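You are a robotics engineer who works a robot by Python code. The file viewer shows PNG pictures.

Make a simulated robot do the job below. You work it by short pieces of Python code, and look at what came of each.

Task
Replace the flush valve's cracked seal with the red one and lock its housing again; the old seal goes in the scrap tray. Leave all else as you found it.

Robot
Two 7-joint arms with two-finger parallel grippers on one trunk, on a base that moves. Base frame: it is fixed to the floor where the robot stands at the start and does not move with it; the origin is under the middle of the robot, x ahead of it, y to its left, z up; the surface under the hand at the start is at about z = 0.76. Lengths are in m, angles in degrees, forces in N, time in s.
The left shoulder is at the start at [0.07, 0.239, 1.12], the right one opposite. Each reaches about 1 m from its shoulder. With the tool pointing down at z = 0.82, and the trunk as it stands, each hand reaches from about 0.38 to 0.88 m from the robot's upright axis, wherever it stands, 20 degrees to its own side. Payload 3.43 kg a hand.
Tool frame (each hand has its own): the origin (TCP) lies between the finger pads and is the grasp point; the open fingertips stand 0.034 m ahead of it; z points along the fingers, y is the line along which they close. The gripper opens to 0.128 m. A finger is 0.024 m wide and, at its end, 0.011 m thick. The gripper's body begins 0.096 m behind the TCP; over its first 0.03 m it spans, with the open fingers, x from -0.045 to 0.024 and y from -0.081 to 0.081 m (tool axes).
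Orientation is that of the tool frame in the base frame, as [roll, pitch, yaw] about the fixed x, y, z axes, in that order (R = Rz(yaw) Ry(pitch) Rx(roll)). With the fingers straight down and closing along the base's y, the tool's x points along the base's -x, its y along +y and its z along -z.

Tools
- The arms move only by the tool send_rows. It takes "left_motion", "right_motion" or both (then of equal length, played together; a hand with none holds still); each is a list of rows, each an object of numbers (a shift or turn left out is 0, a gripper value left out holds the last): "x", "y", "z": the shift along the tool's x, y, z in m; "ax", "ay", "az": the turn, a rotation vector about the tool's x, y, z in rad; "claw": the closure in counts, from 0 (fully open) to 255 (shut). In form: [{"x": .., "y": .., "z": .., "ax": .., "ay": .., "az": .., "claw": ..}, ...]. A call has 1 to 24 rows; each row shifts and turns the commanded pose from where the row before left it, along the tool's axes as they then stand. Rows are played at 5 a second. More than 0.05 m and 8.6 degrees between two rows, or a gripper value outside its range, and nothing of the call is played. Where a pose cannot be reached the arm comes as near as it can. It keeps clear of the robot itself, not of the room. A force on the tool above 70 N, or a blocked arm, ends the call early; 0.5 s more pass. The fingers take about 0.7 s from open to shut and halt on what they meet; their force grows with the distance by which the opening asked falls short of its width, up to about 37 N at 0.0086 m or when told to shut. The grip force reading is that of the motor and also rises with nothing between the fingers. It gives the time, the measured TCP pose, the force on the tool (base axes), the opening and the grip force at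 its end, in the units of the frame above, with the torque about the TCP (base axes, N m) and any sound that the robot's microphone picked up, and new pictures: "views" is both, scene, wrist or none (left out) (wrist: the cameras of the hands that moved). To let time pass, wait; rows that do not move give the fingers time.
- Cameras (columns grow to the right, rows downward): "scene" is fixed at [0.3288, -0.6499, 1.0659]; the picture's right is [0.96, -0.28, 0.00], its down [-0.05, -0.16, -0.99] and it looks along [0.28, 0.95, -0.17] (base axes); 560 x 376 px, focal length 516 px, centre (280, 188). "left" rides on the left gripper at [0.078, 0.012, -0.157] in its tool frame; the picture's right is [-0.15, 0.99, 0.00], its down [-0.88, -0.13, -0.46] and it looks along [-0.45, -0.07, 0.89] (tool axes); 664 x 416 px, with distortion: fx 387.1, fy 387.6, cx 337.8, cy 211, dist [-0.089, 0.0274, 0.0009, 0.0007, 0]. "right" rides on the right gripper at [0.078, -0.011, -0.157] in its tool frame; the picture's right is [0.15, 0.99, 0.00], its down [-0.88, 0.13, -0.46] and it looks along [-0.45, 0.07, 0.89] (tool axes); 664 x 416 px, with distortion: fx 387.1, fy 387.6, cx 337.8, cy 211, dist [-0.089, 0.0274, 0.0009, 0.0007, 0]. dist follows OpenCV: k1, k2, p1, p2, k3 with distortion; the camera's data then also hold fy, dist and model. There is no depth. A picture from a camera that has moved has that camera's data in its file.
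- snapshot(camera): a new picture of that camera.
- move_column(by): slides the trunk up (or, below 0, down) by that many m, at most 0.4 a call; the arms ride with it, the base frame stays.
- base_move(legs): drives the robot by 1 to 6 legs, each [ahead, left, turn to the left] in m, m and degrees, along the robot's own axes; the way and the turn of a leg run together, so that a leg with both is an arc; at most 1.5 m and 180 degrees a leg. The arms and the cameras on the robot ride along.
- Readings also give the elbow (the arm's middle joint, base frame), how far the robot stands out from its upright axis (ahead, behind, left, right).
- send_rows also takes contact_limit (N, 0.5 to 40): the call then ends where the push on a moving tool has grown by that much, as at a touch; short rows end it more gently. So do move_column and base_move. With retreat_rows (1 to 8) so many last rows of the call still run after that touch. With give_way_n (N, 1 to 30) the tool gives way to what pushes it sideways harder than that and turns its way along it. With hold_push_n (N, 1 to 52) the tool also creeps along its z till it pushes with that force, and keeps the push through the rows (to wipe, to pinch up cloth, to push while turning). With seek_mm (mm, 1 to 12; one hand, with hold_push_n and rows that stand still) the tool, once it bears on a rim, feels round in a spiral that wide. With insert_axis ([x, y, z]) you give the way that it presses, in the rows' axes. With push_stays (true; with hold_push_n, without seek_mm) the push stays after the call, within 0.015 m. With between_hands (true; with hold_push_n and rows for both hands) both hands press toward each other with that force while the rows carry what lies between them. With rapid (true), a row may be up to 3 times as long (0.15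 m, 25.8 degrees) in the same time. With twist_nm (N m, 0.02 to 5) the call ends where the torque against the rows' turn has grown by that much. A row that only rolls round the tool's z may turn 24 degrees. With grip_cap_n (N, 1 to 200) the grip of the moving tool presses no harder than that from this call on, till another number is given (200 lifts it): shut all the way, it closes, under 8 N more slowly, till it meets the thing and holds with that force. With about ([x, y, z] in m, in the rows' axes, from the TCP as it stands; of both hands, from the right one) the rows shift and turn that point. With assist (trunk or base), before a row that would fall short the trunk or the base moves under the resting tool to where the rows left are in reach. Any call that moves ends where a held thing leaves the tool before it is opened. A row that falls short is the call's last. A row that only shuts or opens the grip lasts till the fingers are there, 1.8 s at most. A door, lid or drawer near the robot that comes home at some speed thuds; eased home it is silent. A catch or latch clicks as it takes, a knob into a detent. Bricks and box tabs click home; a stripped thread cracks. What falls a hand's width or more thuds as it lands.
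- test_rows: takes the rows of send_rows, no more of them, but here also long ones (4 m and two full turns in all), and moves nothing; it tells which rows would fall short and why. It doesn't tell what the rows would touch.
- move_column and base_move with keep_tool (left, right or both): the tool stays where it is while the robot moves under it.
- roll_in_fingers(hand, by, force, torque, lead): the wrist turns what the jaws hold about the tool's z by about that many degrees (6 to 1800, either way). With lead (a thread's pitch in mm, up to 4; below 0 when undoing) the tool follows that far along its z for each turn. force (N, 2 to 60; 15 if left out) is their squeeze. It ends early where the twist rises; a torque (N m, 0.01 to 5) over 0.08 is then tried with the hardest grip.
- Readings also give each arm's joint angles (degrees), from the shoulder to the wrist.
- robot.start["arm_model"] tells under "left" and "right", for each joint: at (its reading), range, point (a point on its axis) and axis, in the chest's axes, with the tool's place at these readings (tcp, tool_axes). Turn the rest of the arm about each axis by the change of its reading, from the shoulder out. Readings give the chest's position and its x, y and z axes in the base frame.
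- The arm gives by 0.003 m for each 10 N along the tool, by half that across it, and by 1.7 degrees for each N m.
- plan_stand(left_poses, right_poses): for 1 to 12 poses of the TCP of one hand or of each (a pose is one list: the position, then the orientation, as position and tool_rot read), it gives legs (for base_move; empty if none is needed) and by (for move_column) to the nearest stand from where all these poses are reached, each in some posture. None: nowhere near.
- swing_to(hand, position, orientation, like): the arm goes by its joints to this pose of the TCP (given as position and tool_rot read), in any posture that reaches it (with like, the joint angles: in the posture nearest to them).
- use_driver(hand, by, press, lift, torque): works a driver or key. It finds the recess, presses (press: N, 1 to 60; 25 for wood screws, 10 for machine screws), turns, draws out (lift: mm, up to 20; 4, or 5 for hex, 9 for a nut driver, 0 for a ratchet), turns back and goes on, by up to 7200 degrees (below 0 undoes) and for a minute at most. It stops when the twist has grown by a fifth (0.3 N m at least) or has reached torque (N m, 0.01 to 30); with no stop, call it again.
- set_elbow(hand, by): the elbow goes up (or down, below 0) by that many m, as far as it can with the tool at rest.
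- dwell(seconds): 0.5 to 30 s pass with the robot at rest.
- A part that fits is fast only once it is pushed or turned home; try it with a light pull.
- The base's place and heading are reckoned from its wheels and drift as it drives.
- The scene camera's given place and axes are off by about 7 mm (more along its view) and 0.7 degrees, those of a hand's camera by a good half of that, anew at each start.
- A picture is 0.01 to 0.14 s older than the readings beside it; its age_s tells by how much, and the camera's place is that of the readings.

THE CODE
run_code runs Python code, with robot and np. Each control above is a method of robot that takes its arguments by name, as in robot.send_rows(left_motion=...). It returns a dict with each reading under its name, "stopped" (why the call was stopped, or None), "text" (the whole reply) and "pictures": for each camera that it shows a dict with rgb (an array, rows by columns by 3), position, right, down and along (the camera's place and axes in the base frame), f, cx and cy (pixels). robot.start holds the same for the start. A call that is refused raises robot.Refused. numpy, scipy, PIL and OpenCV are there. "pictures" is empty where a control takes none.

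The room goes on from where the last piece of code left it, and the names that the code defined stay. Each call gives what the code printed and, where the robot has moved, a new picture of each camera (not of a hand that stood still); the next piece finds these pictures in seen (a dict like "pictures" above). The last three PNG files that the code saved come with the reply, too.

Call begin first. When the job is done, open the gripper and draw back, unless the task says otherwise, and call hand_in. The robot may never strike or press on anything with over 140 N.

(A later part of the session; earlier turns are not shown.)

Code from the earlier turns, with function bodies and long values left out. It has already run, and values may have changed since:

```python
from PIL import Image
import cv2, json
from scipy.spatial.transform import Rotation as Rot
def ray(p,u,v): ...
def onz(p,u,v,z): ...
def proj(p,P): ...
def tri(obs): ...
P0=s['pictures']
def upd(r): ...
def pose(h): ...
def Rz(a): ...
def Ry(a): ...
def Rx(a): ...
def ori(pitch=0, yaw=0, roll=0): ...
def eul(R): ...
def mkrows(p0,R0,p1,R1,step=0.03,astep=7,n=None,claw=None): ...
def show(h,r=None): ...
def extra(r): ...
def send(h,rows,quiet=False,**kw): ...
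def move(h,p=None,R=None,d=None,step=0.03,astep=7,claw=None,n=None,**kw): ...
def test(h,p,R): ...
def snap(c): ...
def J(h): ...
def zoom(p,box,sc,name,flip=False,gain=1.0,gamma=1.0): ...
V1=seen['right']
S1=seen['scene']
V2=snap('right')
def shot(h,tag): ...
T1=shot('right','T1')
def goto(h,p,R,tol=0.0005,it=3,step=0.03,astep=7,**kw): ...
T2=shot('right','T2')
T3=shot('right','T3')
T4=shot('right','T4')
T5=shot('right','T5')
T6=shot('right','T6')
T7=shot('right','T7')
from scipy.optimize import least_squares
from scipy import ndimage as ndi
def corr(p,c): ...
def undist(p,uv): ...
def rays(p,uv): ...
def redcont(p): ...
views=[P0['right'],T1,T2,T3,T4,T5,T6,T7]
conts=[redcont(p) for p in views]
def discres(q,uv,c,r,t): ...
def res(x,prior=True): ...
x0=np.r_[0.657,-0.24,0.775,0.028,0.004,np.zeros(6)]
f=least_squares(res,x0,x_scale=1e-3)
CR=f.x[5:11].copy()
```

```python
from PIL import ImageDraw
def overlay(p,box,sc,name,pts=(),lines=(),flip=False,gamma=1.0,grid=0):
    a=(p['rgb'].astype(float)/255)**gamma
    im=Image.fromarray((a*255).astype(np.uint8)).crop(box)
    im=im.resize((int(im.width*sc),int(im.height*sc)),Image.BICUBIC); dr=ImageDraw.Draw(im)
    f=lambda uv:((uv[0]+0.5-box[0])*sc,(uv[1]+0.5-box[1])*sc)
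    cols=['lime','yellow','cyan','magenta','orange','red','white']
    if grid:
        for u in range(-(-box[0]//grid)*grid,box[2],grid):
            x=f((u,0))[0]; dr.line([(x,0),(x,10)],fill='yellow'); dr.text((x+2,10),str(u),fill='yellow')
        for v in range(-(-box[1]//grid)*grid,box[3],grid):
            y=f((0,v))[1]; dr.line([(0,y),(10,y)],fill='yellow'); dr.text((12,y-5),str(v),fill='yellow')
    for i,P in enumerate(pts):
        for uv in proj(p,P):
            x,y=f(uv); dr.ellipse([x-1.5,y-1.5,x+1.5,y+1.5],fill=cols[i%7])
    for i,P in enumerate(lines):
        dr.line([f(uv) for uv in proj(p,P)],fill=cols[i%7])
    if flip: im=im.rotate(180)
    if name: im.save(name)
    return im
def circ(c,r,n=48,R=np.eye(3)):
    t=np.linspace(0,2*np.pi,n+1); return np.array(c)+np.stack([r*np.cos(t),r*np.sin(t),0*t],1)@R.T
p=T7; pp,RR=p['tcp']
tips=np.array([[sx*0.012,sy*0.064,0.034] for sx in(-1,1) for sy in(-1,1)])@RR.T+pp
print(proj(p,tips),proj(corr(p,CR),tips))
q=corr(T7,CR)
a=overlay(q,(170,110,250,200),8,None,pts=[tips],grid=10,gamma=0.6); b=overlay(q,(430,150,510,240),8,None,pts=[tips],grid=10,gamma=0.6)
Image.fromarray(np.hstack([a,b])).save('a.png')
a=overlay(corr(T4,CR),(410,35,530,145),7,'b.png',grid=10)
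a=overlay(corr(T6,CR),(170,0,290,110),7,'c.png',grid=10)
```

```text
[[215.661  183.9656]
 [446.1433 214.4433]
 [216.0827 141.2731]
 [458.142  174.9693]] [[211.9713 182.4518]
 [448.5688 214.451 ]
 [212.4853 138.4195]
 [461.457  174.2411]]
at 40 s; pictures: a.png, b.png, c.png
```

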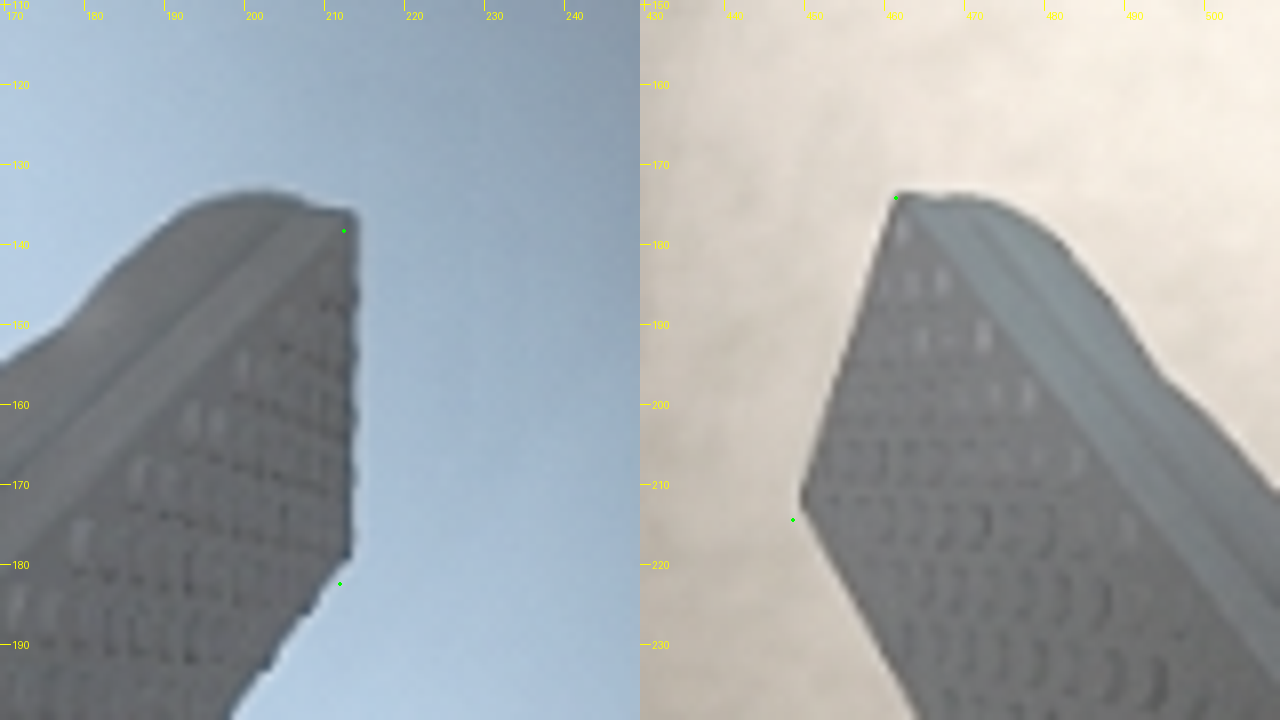

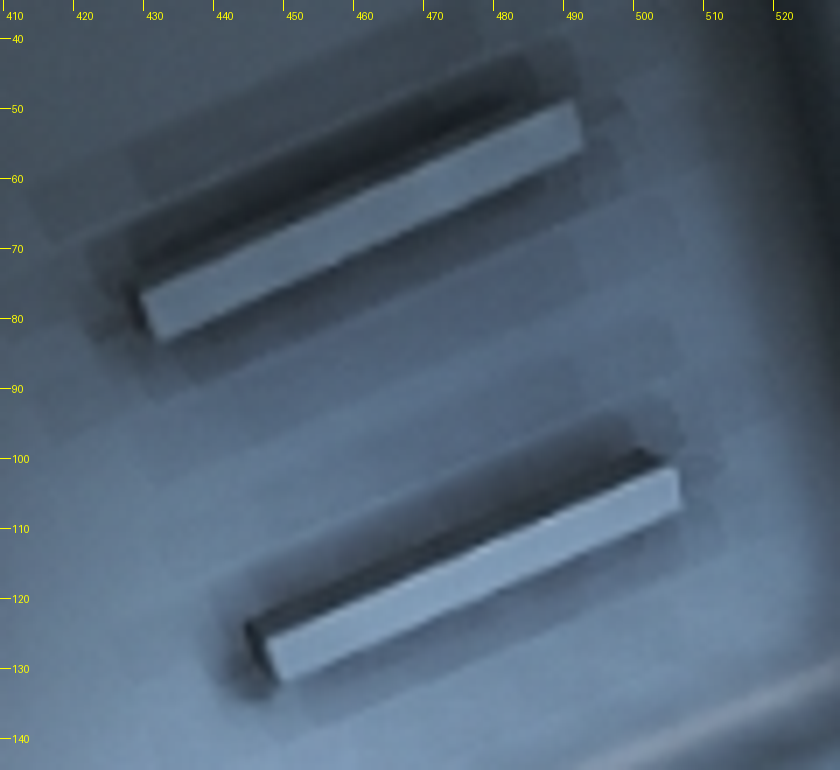

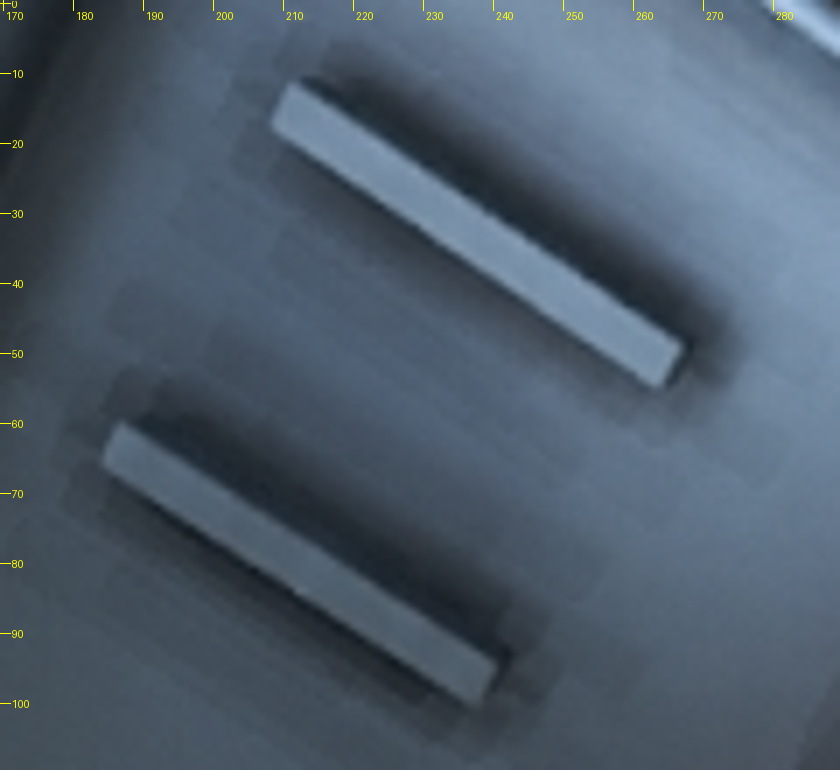

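```python
ties=[[(T4,429.5,76.7),(T6,237.4,100.7)],[(T4,432.7,83.3),(T6,240.7,94.8)],[(T4,491,48.7),(T6,184,65.8)],[(T4,493,55.3),(T6,187,59.7)],
[(T4,447.3,126),(T6,263.7,55.3)],[(T4,450,132.3),(T6,267.3,49)],[(T4,506.2,101.2),(T6,208.2,17.3)],[(T4,507.2,107),(T6,211.3,11.2)]]
tipuv=np.array([(213.5,179.3),(449.3,211.8),(214,135.6),(461.7,173.5)])
def res2(x):
    c=x[5:11]
    out=[discres(corr(p,c),uv,x[:3],x[3],x[4])*1000*0.3 for p,uv in zip(views,conts)]
    for t in ties:
        X,e=tri([(corr(p,c),u,v) for p,u,v in t]); out.append(np.array(e)*1000*0.7); out.append([(X[2]-(x[2]-x[4]))*1000*0.5])
    out.append((proj(corr(T7,c),tips)-tipuv).ravel()*0.7)
    out.append(x[5:8]/0.003); out.append(x[8:11]/np.radians(0.4))
    return np.concatenate(out)
f=least_squares(res2,f.x,x_scale=1e-3);print(f.x,np.degrees(f.x[8:]),np.std(f.fun))
CR=f.x[5:11].copy(); RED=f.x[:3].copy()
print(proj(corr(T7,CR),tips)-tipuv)
for t in ties: print(tri([(corr(p,CR),u,v) for p,u,v in t]))
for p,uv in zip(views,conts):
    q=corr(p,CR); g=least_squares(lambda y:discres(q,uv,np.r_[y,f.x[2]],f.x[3],f.x[4])*1000,f.x[:2]); print(p.get('tag'),g.x,np.std(g.fun),np.mean(g.fun))
# valve top
q=corr(V2,CR)
print(tri([(corr(V1,CR),317,302),(S1,409,180)]))
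move('right',[0.62,-0.20,1.02],ori(10),quiet=True)
move('right',[0.66,-0.025,1.02],ori(10),quiet=True); V3=shot('right','V3'); J('right')
```

```text
[ 0.6555 -0.2356  0.7782  0.0303  0.0041 -0.0021  0.0002  0.0042 -0.0052
  0.01   -0.0062] [-0.2962  0.5727 -0.3564] 0.23577950549315024
[[-0.3703  0.8054]
 [-1.3576  0.9667]
 [-0.1234  0.6738]
 [-0.9783 -0.8376]]
(array([ 0.5877, -0.2593,  0.7738]), [2.9067706696541833e-05, 2.9067706696715732e-05])
(array([ 0.5872, -0.2548,  0.7739]), [0.00023070483416627073, 0.00023070483416618153])
(array([ 0.5489, -0.262 ,  0.7734]), [0.00023696121953443316, 0.0002369612195344958])
(array([ 0.5484, -0.2578,  0.7729]), [0.000274786135949244, 0.00027478613594911303])
(array([ 0.5852, -0.2258,  0.7736]), [8.856413825829414e-05, 8.856413825822892e-05])
(array([ 0.5848, -0.2213,  0.7741]), [0.00019066613392771777, 0.0001906661339276989])
(array([ 0.5466, -0.2283,  0.7745]), [0.0002525313616239568, 0.0002525313616239301])
(array([ 0.5463, -0.2243,  0.774 ]), [9.22649969654839e-05, 9.226499696550728e-05])
None [ 0.6554 -0.2358] 0.3149776313906208 -0.15040502856822774
T1 [ 0.6554 -0.2356] 0.7923812775549185 -0.10927768985704886
T2 [ 0.6554 -0.237 ] 0.2013815801590405 -0.04580796558611041
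T3 [ 0.6568 -0.2356] 0.1329107691965984 0.0425923779493073
T4 [ 0.6557 -0.2352] 0.13442419300170294 0.1285154117841797
T5 [ 0.655  -0.2349] 0.1344154668388179 0.043060217316294454
T6 [ 0.6556 -0.2355] 0.15157731194299254 0.07246741643130475
T7 [ 0.6549 -0.2351] 0.13197311205869142 0.011833833886042144
(array([ 0.6949, -0.0275,  0.9519]), [0.0033570062610982377, 0.003357006261097868])
right t 43.5 p [0.6617, -0.0259, 1.0204] rot [179.7, 10.0, 179.9] F [0.1, -0.2, -0.3] M [-0.01, 0.01, -0.01] w 0.1281 gf 0.0 stop: None
right [111.3, 16.4, -100.3, 87.3, 101.1, -83.2, 69.3] [0.4615, -0.3275, 1.2622]
at 43 s; pictures: scene, right
```

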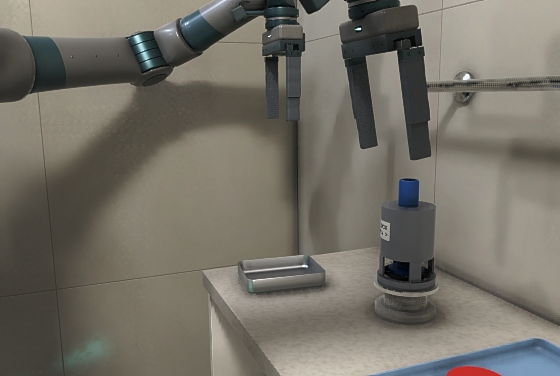

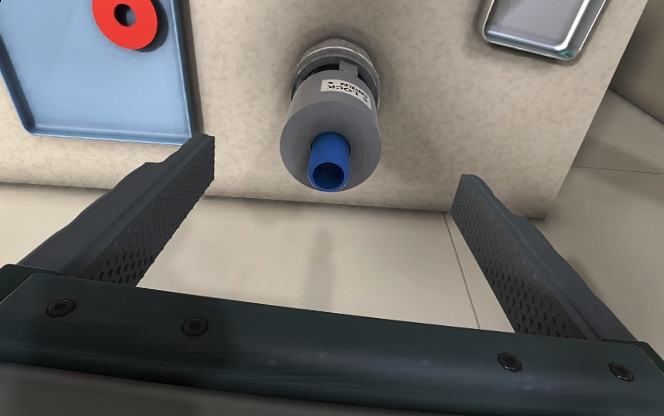

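```python
q=corr(V3,CR)
print('back edge',[onz(q,u,v,0.76) for u,v in [(0,183),(100,188),(230,198),(430,210),(540,217)]])
S=P0['scene']
print('back edge scene',[onz(S,u,v,0.76) for u,v in [(440,272),(500,297),(555,320)]])
for xw in (0.86,0.88,0.9):
    o,d=ray(S,464,87); print('mount',o+d*(xw-o[0])/d[0])
move('right',[0.58,-0.025,1.02],ori(50),quiet=True); V4=shot('right','V4'); J('right')
zoom(S,(400,50,560,130),6,'a.png')
```

```text
back edge [array([ 0.8936, -0.4487,  0.76  ]), array([ 0.8792, -0.3095,  0.76  ]), array([ 0.8667, -0.1381,  0.76  ]), array([0.842 , 0.1194, 0.76  ]), array([0.828 , 0.2683, 0.76  ])]
back edge scene [array([0.8516, 0.1159, 0.76  ]), array([ 0.8738, -0.0131,  0.76  ]), array([ 0.8896, -0.1061,  0.76  ])]
mount [0.86   0.0904 1.0836]
mount [0.88   0.1183 1.0842]
mount [0.9    0.1462 1.0849]
right t 45.7 p [0.5785, -0.0244, 1.0205] rot [180.0, 49.8, 179.8] F [-0.8, 0.3, 0.4] M [0.01, -0.01, 0.0] w 0.1281 gf 0.1 stop: None
right [118.2, 16.7, -108.8, 129.7, 57.9, -85.5, 118.1] [0.4431, -0.3341, 1.3036]
at 46 s; pictures: scene, right, a.png
```

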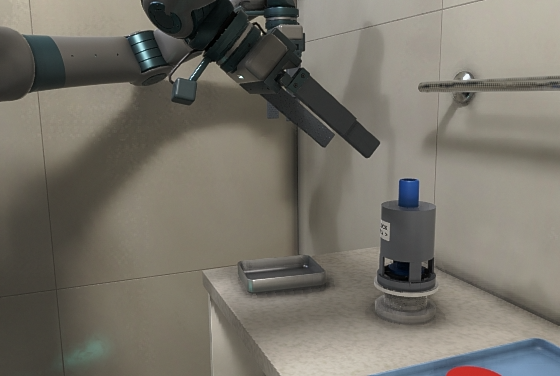

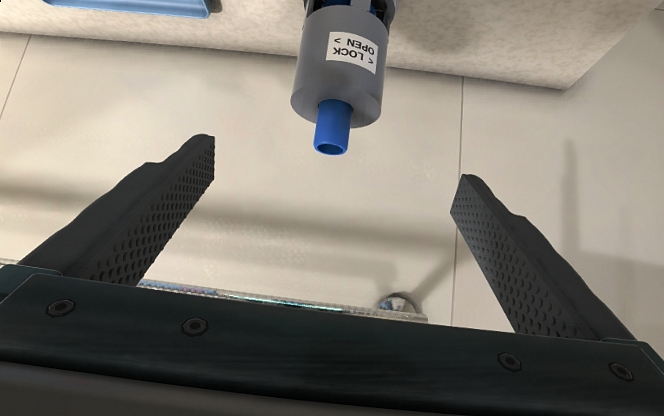

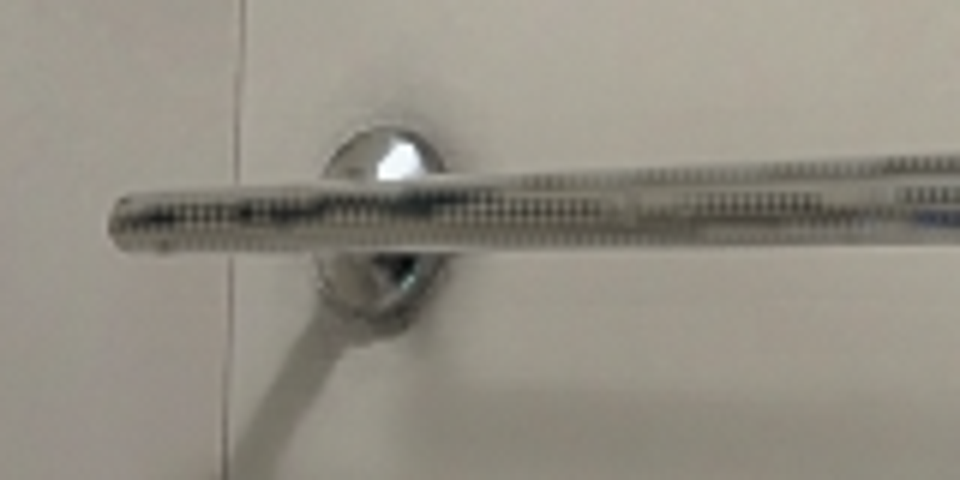

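```python
q4=corr(V4,CR)
print('mount',tri([(q4,398,308),(S,464,88)]),'end',tri([(q4,428,319),(S,419,87)]))
ims=[]
for p,box in [(V1,(260,240,380,320)),(V3,(270,110,390,200)),(V4,(275,80,395,170))]:
    ims.append(overlay(corr(p,CR),box,6,None,grid=10))
W=Image.new('RGB',(1440,1080))
W.paste(ims[0],(0,0));W.paste(ims[1],(720,0));W.paste(ims[2],(0,540));W.save('a.png')
```

```text
mount (array([0.8487, 0.0749, 1.0722]), [0.009414149135733591, 0.009414149135733832]) end (array([0.7736, 0.085 , 1.0764]), [0.006558436272814541, 0.006558436272814544])
at 46 s; pictures: a.png
```

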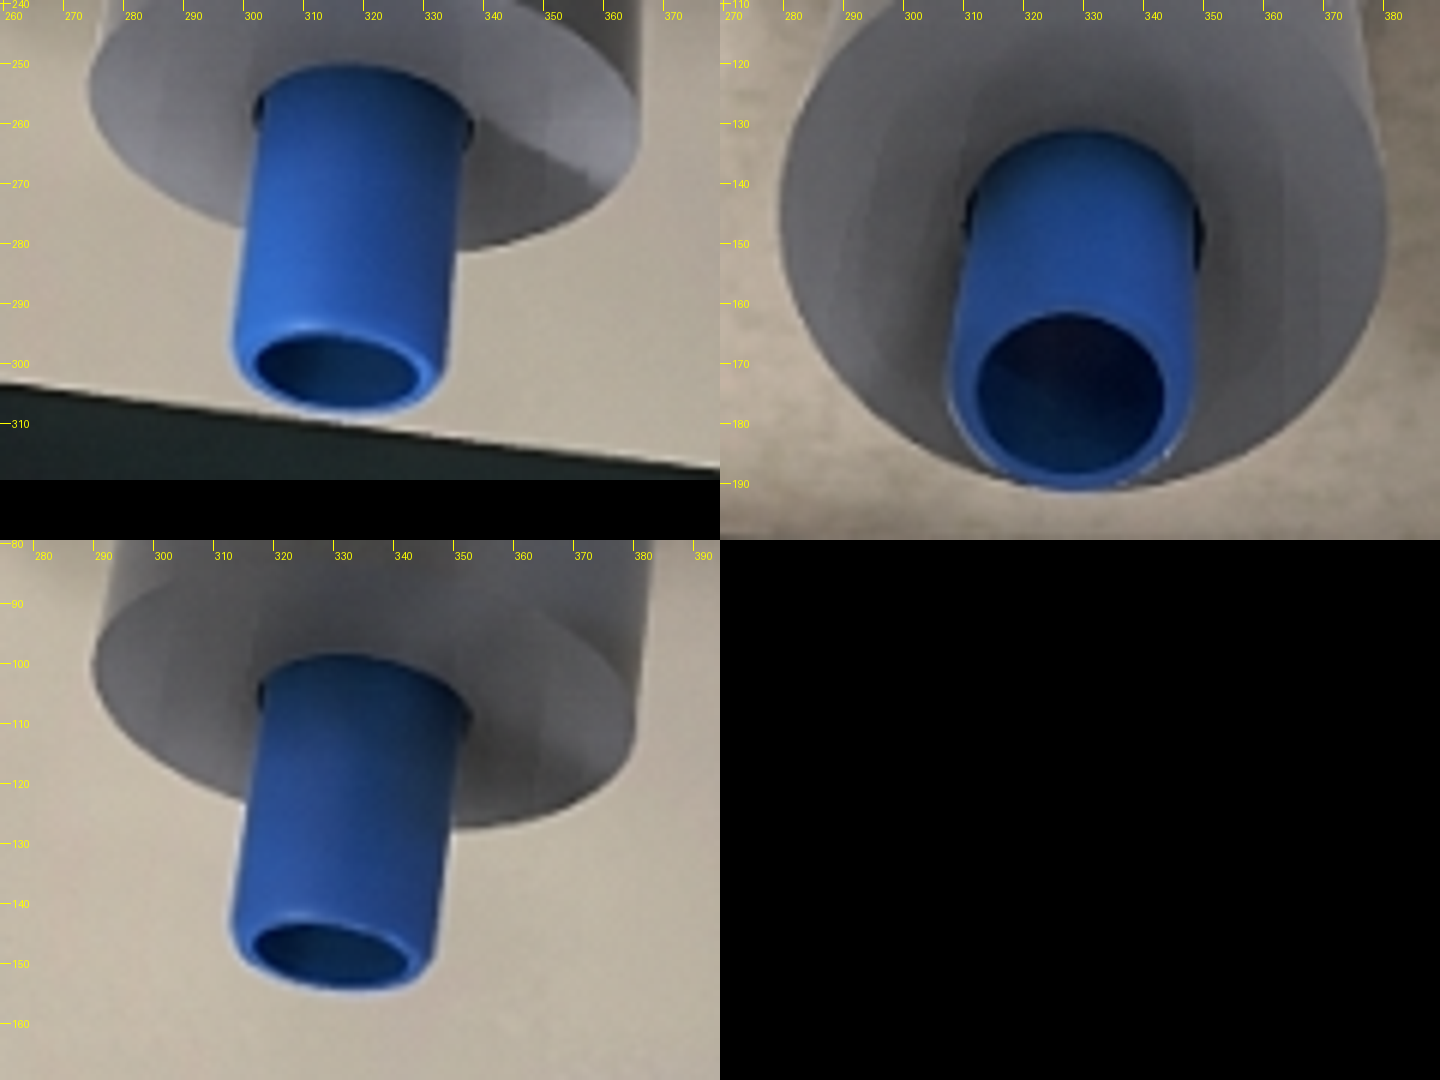

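```python
print(tri([(corr(V1,CR),315.7,301.3),(corr(V3,CR),327.8,175),(corr(V4,CR),329.7,148.7)]))
def fitcirc(obs,x0):
    def rs(x):
        o=[]
        for q,uv in obs:
            C=proj(q,circ(x[:3],x[3],720))
            for u in uv:
                dd=np.linalg.norm(C-u,axis=1); i=np.argmin(dd); a=C[(i-1)%720];b=C[(i+1)%720]; t=(b-a)/np.linalg.norm(b-a)
                o.append(t[0]*(u-C[i])[1]-t[1]*(u-C[i])[0])
        return np.array(o)
    f=least_squares(rs,x0,x_scale=1e-3,diff_step=None); return f.x,np.std(f.fun)
print('housing top',fitcirc([(corr(V1,CR),np.array([(274.3,255),(283,269),(299,277.3),(340,281.3),(358,275),(366,262)])),(corr(V3,CR),np.array([(279.3,147),(286,169),(300,183),(330,191.3),(360,182),(374,168),(380.7,146)])),(corr(V4,CR),np.array([(290,101),(298,114.5),(314,123),(353,127.7),(372,123),(380.3,110)]))],[0.693,-0.027,0.912,0.036]))
AX=np.array([0.693,-0.027])
def valve(ax,dz=0): return [circ([*ax,z+dz],r) for z,r in [(0.952,0.014),(0.912,0.036),(0.84,0.036),(0.81,0.038),(0.80,0.042),(0.76,0.042)]]
overlay(corr(V2,CR),(230,50,430,320),4,'a.png',lines=valve(AX),flip=True,gamma=0.8)
```

```text
(array([ 0.6933, -0.0283,  0.9494]), [0.0007848050053027904, 0.00012472202730610116, 0.0007469648056746167])
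housing top (array([ 0.6938, -0.0283,  0.9144,  0.0361]), np.float64(0.6493151208658697))
at 46 s; pictures: a.png
```

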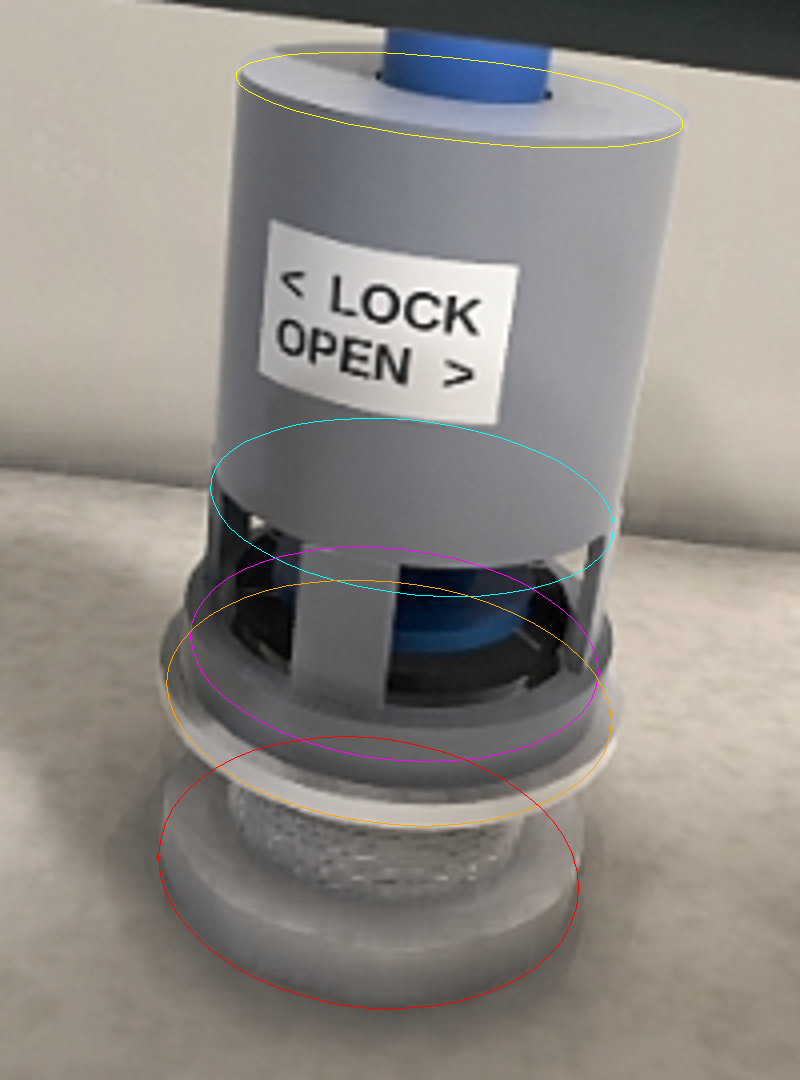

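```python
AX=np.array([0.6936,-0.0283])
Rg=ori(20,yaw=-20)
move('right',[0.66,-0.025,1.0],ori(25,yaw=-20),quiet=True)
move('right',[*AX,0.96],Rg)
goto('right',[*AX,0.888],Rg,tol=0.001,step=0.015); J('right')
H0=shot('right','H0'); SH0=snap('scene')
overlay(corr(H0,CR),(200,30,480,330),3.5,'a.png',lines=[circ([*AX,z],r) for z,r in [(0.95,0.014),(0.914,0.036),(0.846,0.036),(0.80,0.043)]],flip=True,gamma=0.8)
```

```text
right t 48.2 p [0.6932, -0.0253, 0.9619] rot [-179.6, 20.5, 159.7] F [0.9, 0.5, -0.2] M [0.0, -0.01, 0.03] w 0.1281 gf 0.1 stop: None
   > right joints allow a turn about the tool's z of: [80.0, -260.0]
right t 51.7 p [0.6936, -0.0288, 0.8872] rot [-180.0, 20.0, 160.0] F [0.3, 0.4, -0.4] M [0.01, 0.0, 0.01] w 0.1281 gf 0.1 stop: None
right [101.9, 13.0, -108.6, 89.5, 81.4, -76.4, 98.3] [0.4854, -0.3029, 1.1976]
right t 52.2 p [0.6937, -0.0288, 0.8874] rot [-180.0, 20.0, 160.0] F [0.0, 0.1, 0.4] M [-0.04, -0.01, 0.01] w 0.1281 gf 0.0 stop: None
at 52 s; pictures: scene, right, a.png
```

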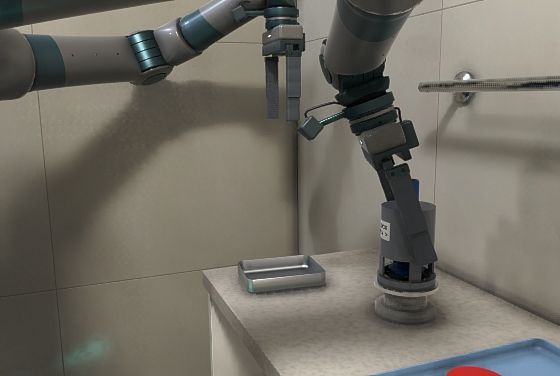

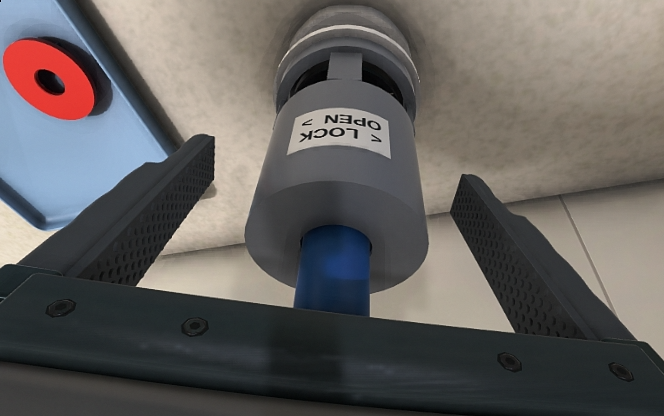

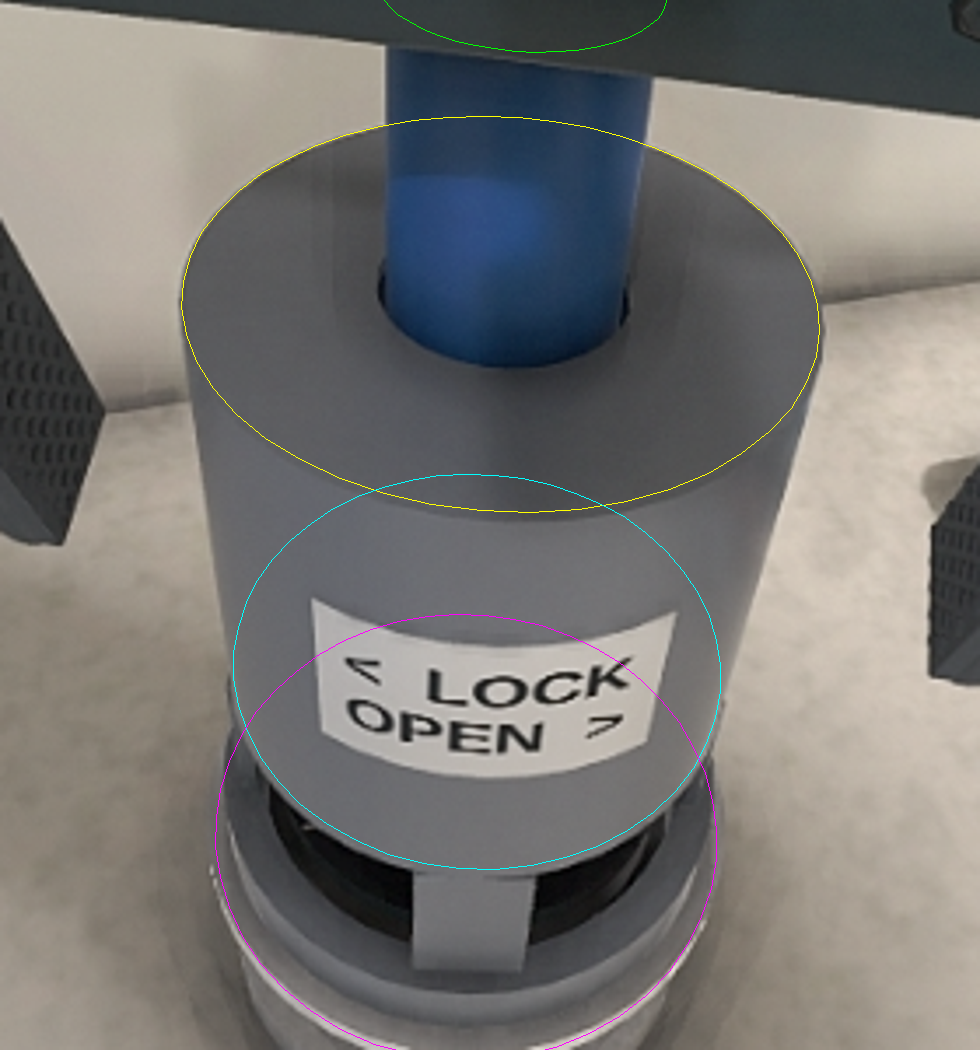

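```python
def claw(h,c,n=1,**kw): return send(h,[dict(claw=c)]*n,**kw)
def rest(h,s=0.6):
    r=upd(robot.dwell(seconds=s)); show(h); extra(r); return r
claw('right',100); claw('right',114); rest('right'); claw('right',255); rest('right')
H1=snap('right'); H1['tcp']=pose('right')
```

```text
right t 52.7 p [0.6935, -0.0285, 0.8873] rot [-179.9, 19.9, 160.1] F [-0.7, -0.3, -0.7] M [0.01, -0.01, 0.04] w 0.0772 gf 0.1 stop: None
   > left_mean force: [-0.12, -0.18, 0.32]
   > right_mean force: [0.25, -0.13, 0.09]
   > right joints allow a turn about the tool's z of: [70.0, -270.0]
right t 53.1 p [0.6934, -0.0284, 0.8873] rot [-179.8, 19.9, 160.0] F [0.6, 0.5, -0.1] M [0.02, -0.02, -0.01] w 0.0718 gf 5.7 stop: None
   > left_mean force: [0.24, 0.32, 0.37]
   > right_mean force: [0.05, -0.13, 0.3]
   > right joints allow a turn about the tool's z of: [70.0, -270.0]
right t 53.7 p [0.6934, -0.0284, 0.8873] rot [-179.9, 19.9, 160.0] F [-0.3, -0.7, -0.1] M [0.01, -0.08, 0.01] w 0.0719 gf 6.3 stop: None
   > left_mean force: [0.27, 0.01, 0.1]
   > right_mean force: [0.43, -0.4, 0.01]
right t 54.5 p [0.6937, -0.0289, 0.8873] rot [-179.8, 19.8, 160.1] F [0.3, -1.0, 0.2] M [0.0, -0.04, -0.01] w 0.072 gf 35.8 stop: None
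   > left_mean force: [-0.06, 0.03, -0.27]
   > right_mean force: [-0.29, 0.17, 0.38]
   > right joints allow a turn about the tool's z of: [70.0, -270.0]
right t 55.1 p [0.6937, -0.0289, 0.8874] rot [-179.8, 19.8, 160.1] F [-1.3, -0.3, 0.3] M [0.03, 0.0, 0.03] w 0.0719 gf 35.3 stop: None
   > left_mean force: [-0.22, -0.16, 0.16]
   > right_mean force: [-0.85, -0.43, 0.15]
at 55 s; pictures: scene, right
```

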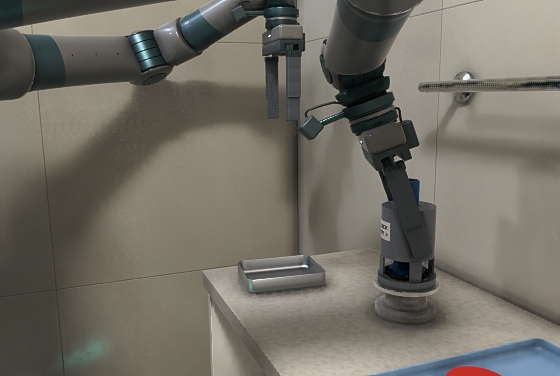

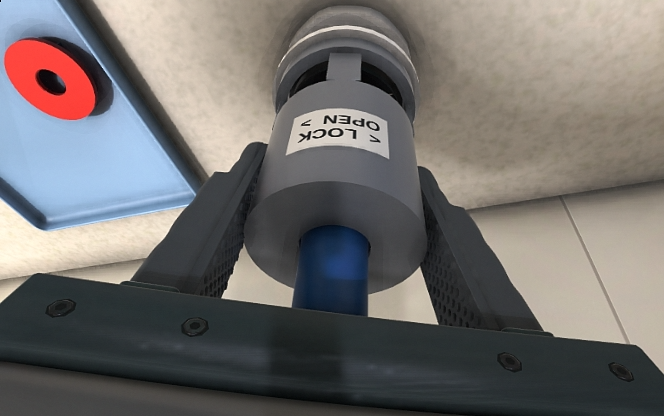

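```python
def extra(r):
    for l in r['text'].split('\n'):
        k=l.split(':')[0]
        if k not in robot.start and 'mean force' not in k and 'joints allow' not in k: print('   >',l)
def wrow(h,d=(0,0,0),rv=(0,0,0),**k):
    p0,R0=pose(h); a=R0.T@np.array(d,float); b=R0.T@np.radians(np.array(rv,float))
    return dict(x=float(a[0]),y=float(a[1]),z=float(a[2]),ax=float(b[0]),ay=float(b[1]),az=float(b[2]),**k)
def twist(h,step,n,lim):
    for i in range(n):
        r=send(h,[wrow(h,rv=(0,0,step))],twist_nm=lim)
        if r['stopped'] or abs(r[h+'_moment'][2])>lim or np.linalg.norm(r[h+'_force'])>20: break
    return r
r=twist('right',2,10,0.9)
```

```text
right t 55.7 p [0.6938, -0.0287, 0.8873] rot [-180.0, 19.9, 161.8] F [0.2, 0.1, -0.4] M [0.08, -0.06, -0.03] w 0.0719 gf 35.8 stop: None
right t 56.2 p [0.6928, -0.0301, 0.8881] rot [-179.9, 20.0, 163.8] F [0.3, 0.0, 1.7] M [0.05, 0.02, -0.04] w 0.0719 gf 35.4 stop: None
right t 56.7 p [0.6933, -0.0306, 0.8881] rot [-179.9, 19.9, 165.8] F [-0.1, 0.9, 1.9] M [0.01, -0.01, -0.07] w 0.0719 gf 35.2 stop: None
right t 57.2 p [0.6933, -0.03, 0.8881] rot [-179.9, 19.9, 167.7] F [1.0, -0.7, 2.8] M [0.02, -0.01, -0.02] w 0.0719 gf 36.0 stop: None
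right t 57.7 p [0.6928, -0.0301, 0.8881] rot [-179.9, 19.8, 169.7] F [0.2, -0.7, 1.0] M [0.0, -0.08, -0.04] w 0.0719 gf 35.3 stop: None
right t 58.2 p [0.6953, -0.0301, 0.8872] rot [-179.9, 19.9, 171.8] F [0.6, -0.2, 0.1] M [0.05, -0.02, -0.04] w 0.0719 gf 35.6 stop: None
right t 58.7 p [0.695, -0.03, 0.8872] rot [180.0, 19.9, 173.6] F [0.6, 0.7, 2.2] M [0.02, -0.02, -0.03] w 0.0719 gf 35.5 stop: None
right t 59.2 p [0.6952, -0.0288, 0.8874] rot [-179.8, 19.9, 175.9] F [-0.5, 1.3, 2.6] M [-0.04, 0.01, -0.01] w 0.0719 gf 35.3 stop: None
right t 59.8 p [0.6948, -0.029, 0.8874] rot [-179.9, 19.9, 177.8] F [0.2, 0.2, 3.8] M [0.1, -0.03, -0.05] w 0.0719 gf 35.5 stop: None
right t 60.3 p [0.6945, -0.0297, 0.8865] rot [-179.9, 19.9, 179.8] F [0.3, -0.2, 1.1] M [0.04, -0.07, -0.04] w 0.0719 gf 35.3 stop: None
at 60 s; pictures: scene, right
```

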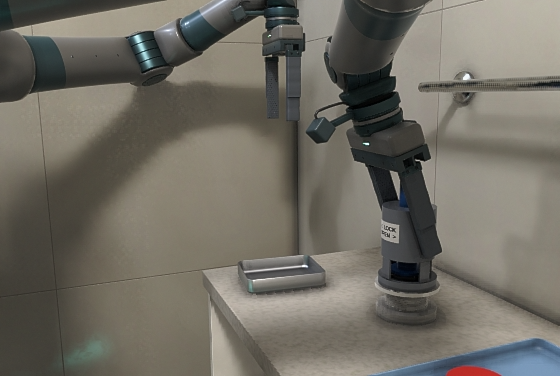

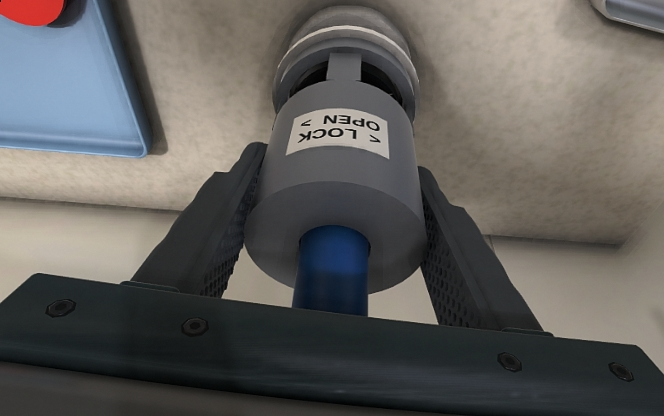

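```python
Sa=snap('scene'); Ra=snap('right')
a=overlay(SH0,(365,250,450,335),8,None,gamma=0.8); b=overlay(Sa,(365,250,450,335),8,None,gamma=0.8)
Image.fromarray(np.hstack([a,b])).save('a.png')
a=overlay(H1,(260,0,440,120),6,None,gamma=0.7,flip=True); b=overlay(Ra,(260,0,440,120),6,None,gamma=0.7,flip=True)
Image.fromarray(np.vstack([a,b])).save('b.png')
```

```text
at 60 s; pictures: a.png, b.png
```

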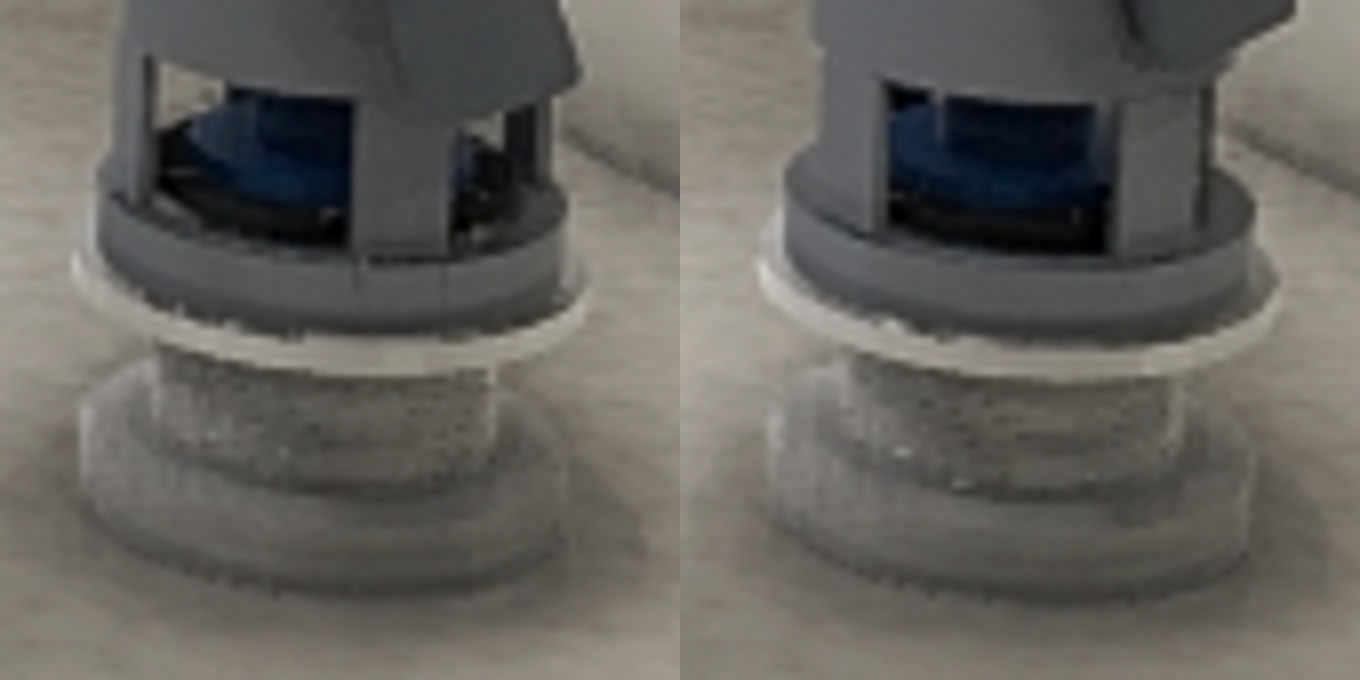

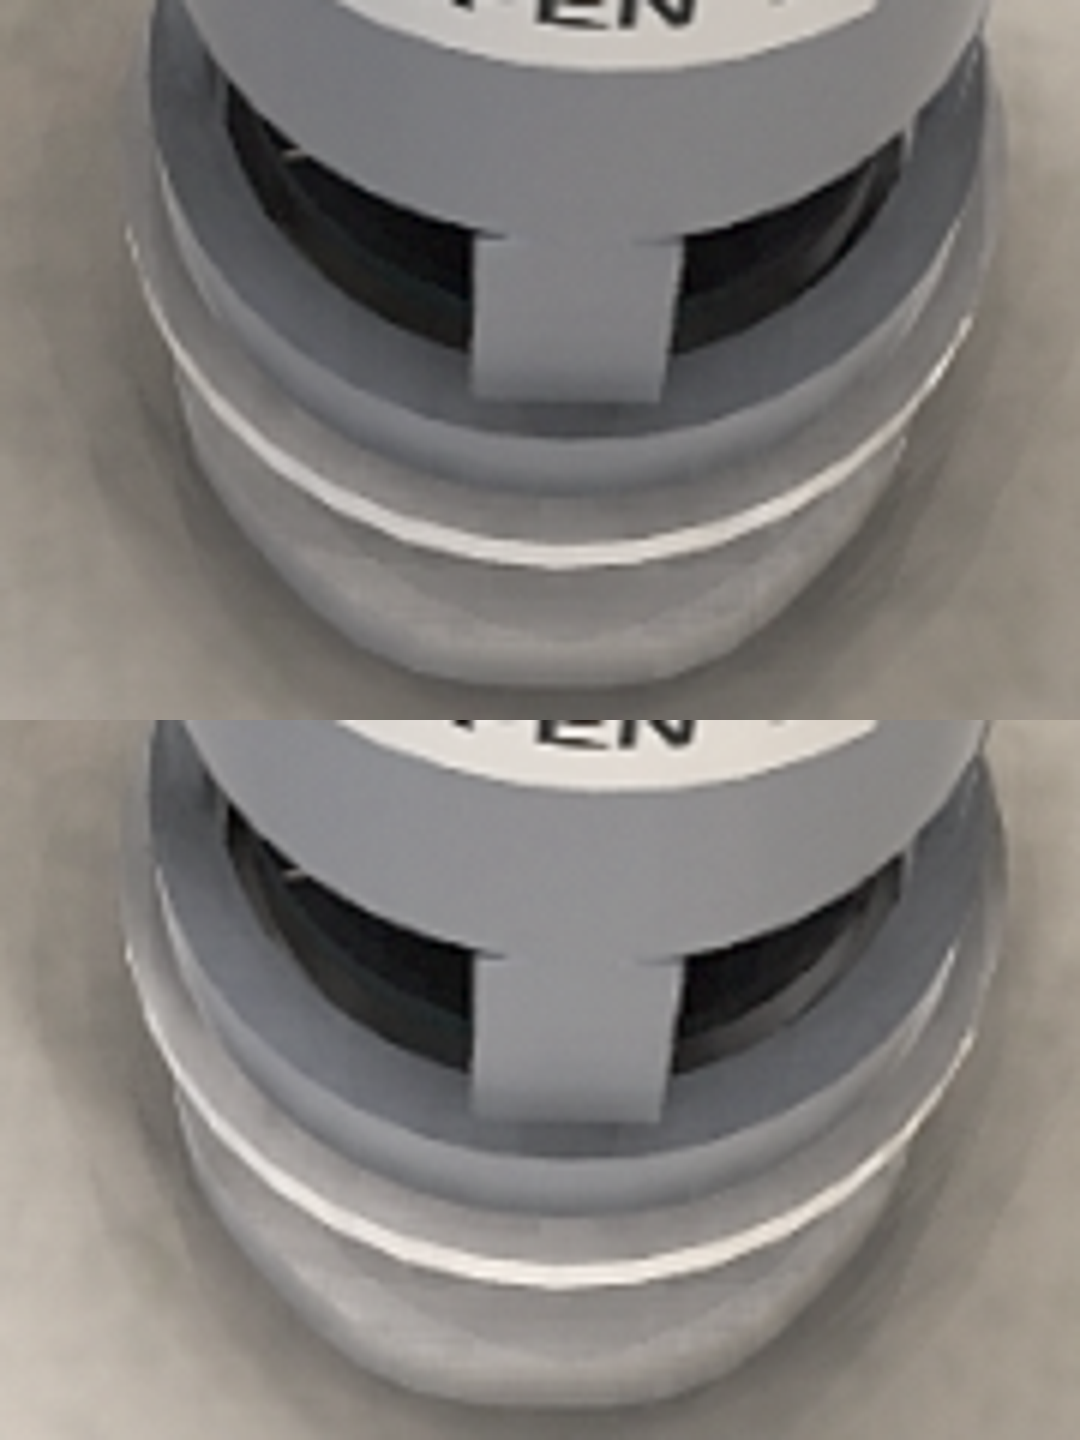

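```python
p1,R1=H1['tcp']
r=move('right',p1+[0,0,0.0003],R1,astep=3); rest('right')
RL=ori(-60,yaw=95)
for p in ([0.68,0.12,0.90],[0.692,-0.01,0.785]):
    test('left',p,RL)
```

```text
right t 62.8 p [0.6926, -0.0277, 0.8896] rot [-179.6, 19.5, 160.4] F [0.3, 0.2, -0.7] M [0.03, 0.0, 0.03] w 0.0719 gf 35.8 stop: None
right t 63.4 p [0.6927, -0.0278, 0.8896] rot [-179.6, 19.6, 160.1] F [0.2, 0.1, -1.0] M [0.01, 0.01, 0.01] w 0.0719 gf 35.6 stop: None
every row is in reach
every row is in reach
at 63 s; pictures: scene, right
```

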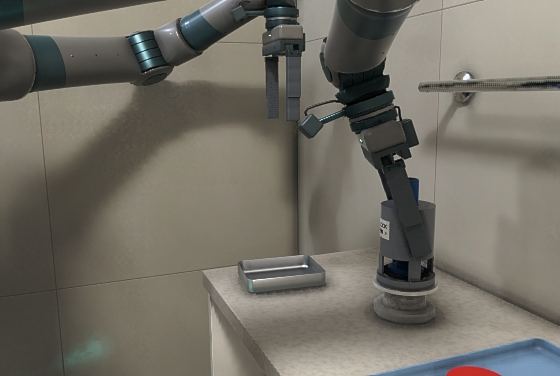

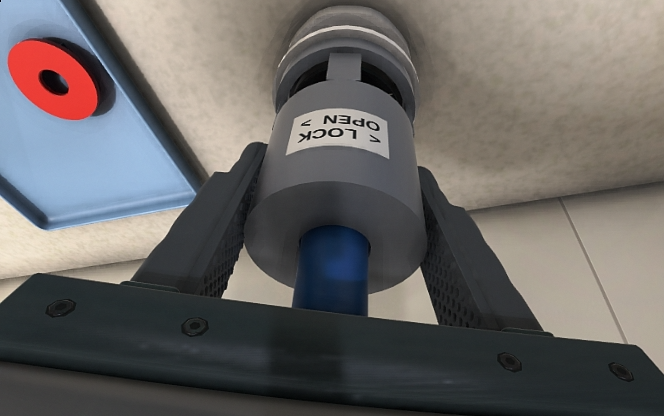

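```python
r=send('right',[wrow('right',d=(0.0002,-0.0002,-0.001))]*3,contact_limit=3); rest('right')
claw('right',108); claw('right',40)
move('right',d=(-0.03,0.0,0.10),quiet=True)
move('right',[0.60,-0.12,1.0],ori(20),quiet=True); show('right')
move('left',[0.63,0.30,1.0],ori(-25,yaw=60),quiet=True); show('left');J('left')
move('left',[0.65,0.16,0.92],RL,quiet=True); L1=shot('left','L1');J('left')
```

```text
right t 64.5 p [0.6924, -0.0295, 0.8877] rot [-179.9, 19.8, 160.2] F [-0.4, 0.4, 1.5] M [0.05, -0.09, 0.02] w 0.0719 gf 35.1 stop: None
right t 65.1 p [0.6923, -0.0295, 0.8876] rot [-179.9, 19.9, 160.2] F [-1.0, -0.6, 2.6] M [0.06, -0.09, 0.0] w 0.0719 gf 34.5 stop: None
right t 66.2 p [0.6926, -0.0292, 0.887] rot [-179.8, 19.8, 160.2] F [-0.7, -0.1, 0.0] M [0.0, 0.02, -0.01] w 0.0736 gf 0.0 stop: None
right t 66.8 p [0.6938, -0.0296, 0.8862] rot [-179.6, 19.8, 160.3] F [-0.1, -0.5, 0.9] M [0.03, -0.03, -0.01] w 0.1075 gf 0.1 stop: None
right t 69.5 p [0.6013, -0.1173, 0.9993] rot [179.6, 20.4, -179.8] F [1.0, -0.3, -0.6] M [0.03, -0.03, -0.01] w 0.1075 gf 0.1 stop: None
left t 72.6 p [0.6277, 0.2995, 0.9999] rot [180.0, -24.8, -120.4] F [-0.1, -0.7, -0.1] M [-0.01, -0.02, 0.04] w 0.128 gf 0.0 stop: None
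left [95.9, 48.3, -84.8, 81.1, 117.3, -98.0, 96.7] [0.3786, 0.5375, 1.1564]
left t 75.2 p [0.6517, 0.1586, 0.9195] rot [-180.0, -60.1, -84.8] F [0.1, 0.0, -0.2] M [-0.01, 0.0, 0.01] w 0.128 gf 0.0 stop: None
left [73.2, 51.6, -77.4, 93.2, 130.1, -51.6, 116.8] [0.3524, 0.5567, 1.0455]
at 75 s; pictures: scene, right, left
```

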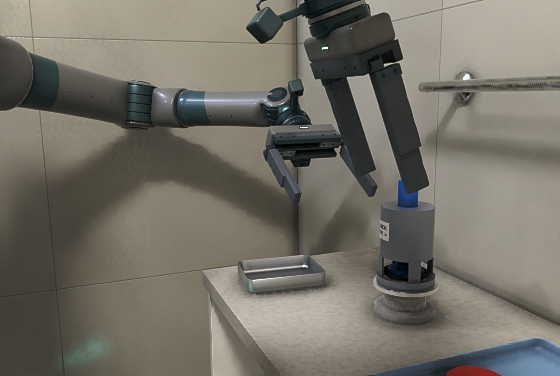

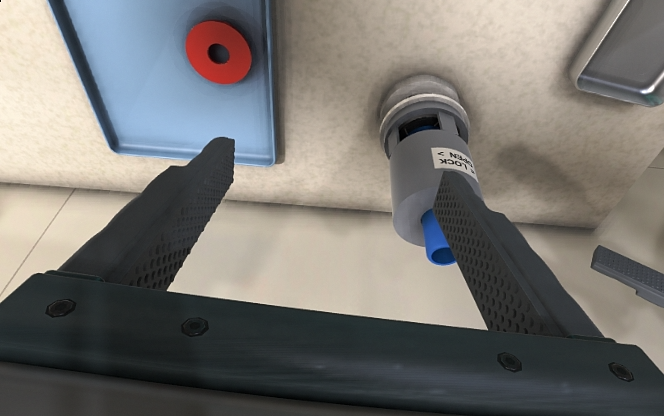

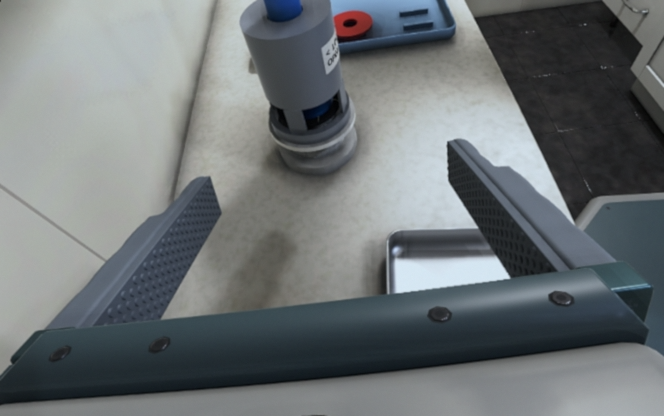

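```python
move('right',[0.58,-0.029,0.90],ori(50),claw=0,quiet=True)
move('right',[0.665,-0.029,0.85],ori(50),quiet=True); B1=shot('right','B1'); J('right')
overlay(corr(B1,CR),(240,10,440,180),6,'a.png',flip=True,gamma=1.0)
zoom(L1,(250,80,380,190),8,'b.png')
```

```text
right t 78.5 p [0.6681, -0.0272, 0.8503] rot [180.0, 49.9, -179.8] F [0.2, 0.0, 0.3] M [-0.01, 0.0, 0.01] w 0.1276 gf 0.1 stop: None
right [96.1, 16.3, -117.5, 114.0, 33.7, -79.0, 114.7] [0.489, -0.3326, 1.1547]
at 78 s; pictures: scene, right, a.png, b.png
```

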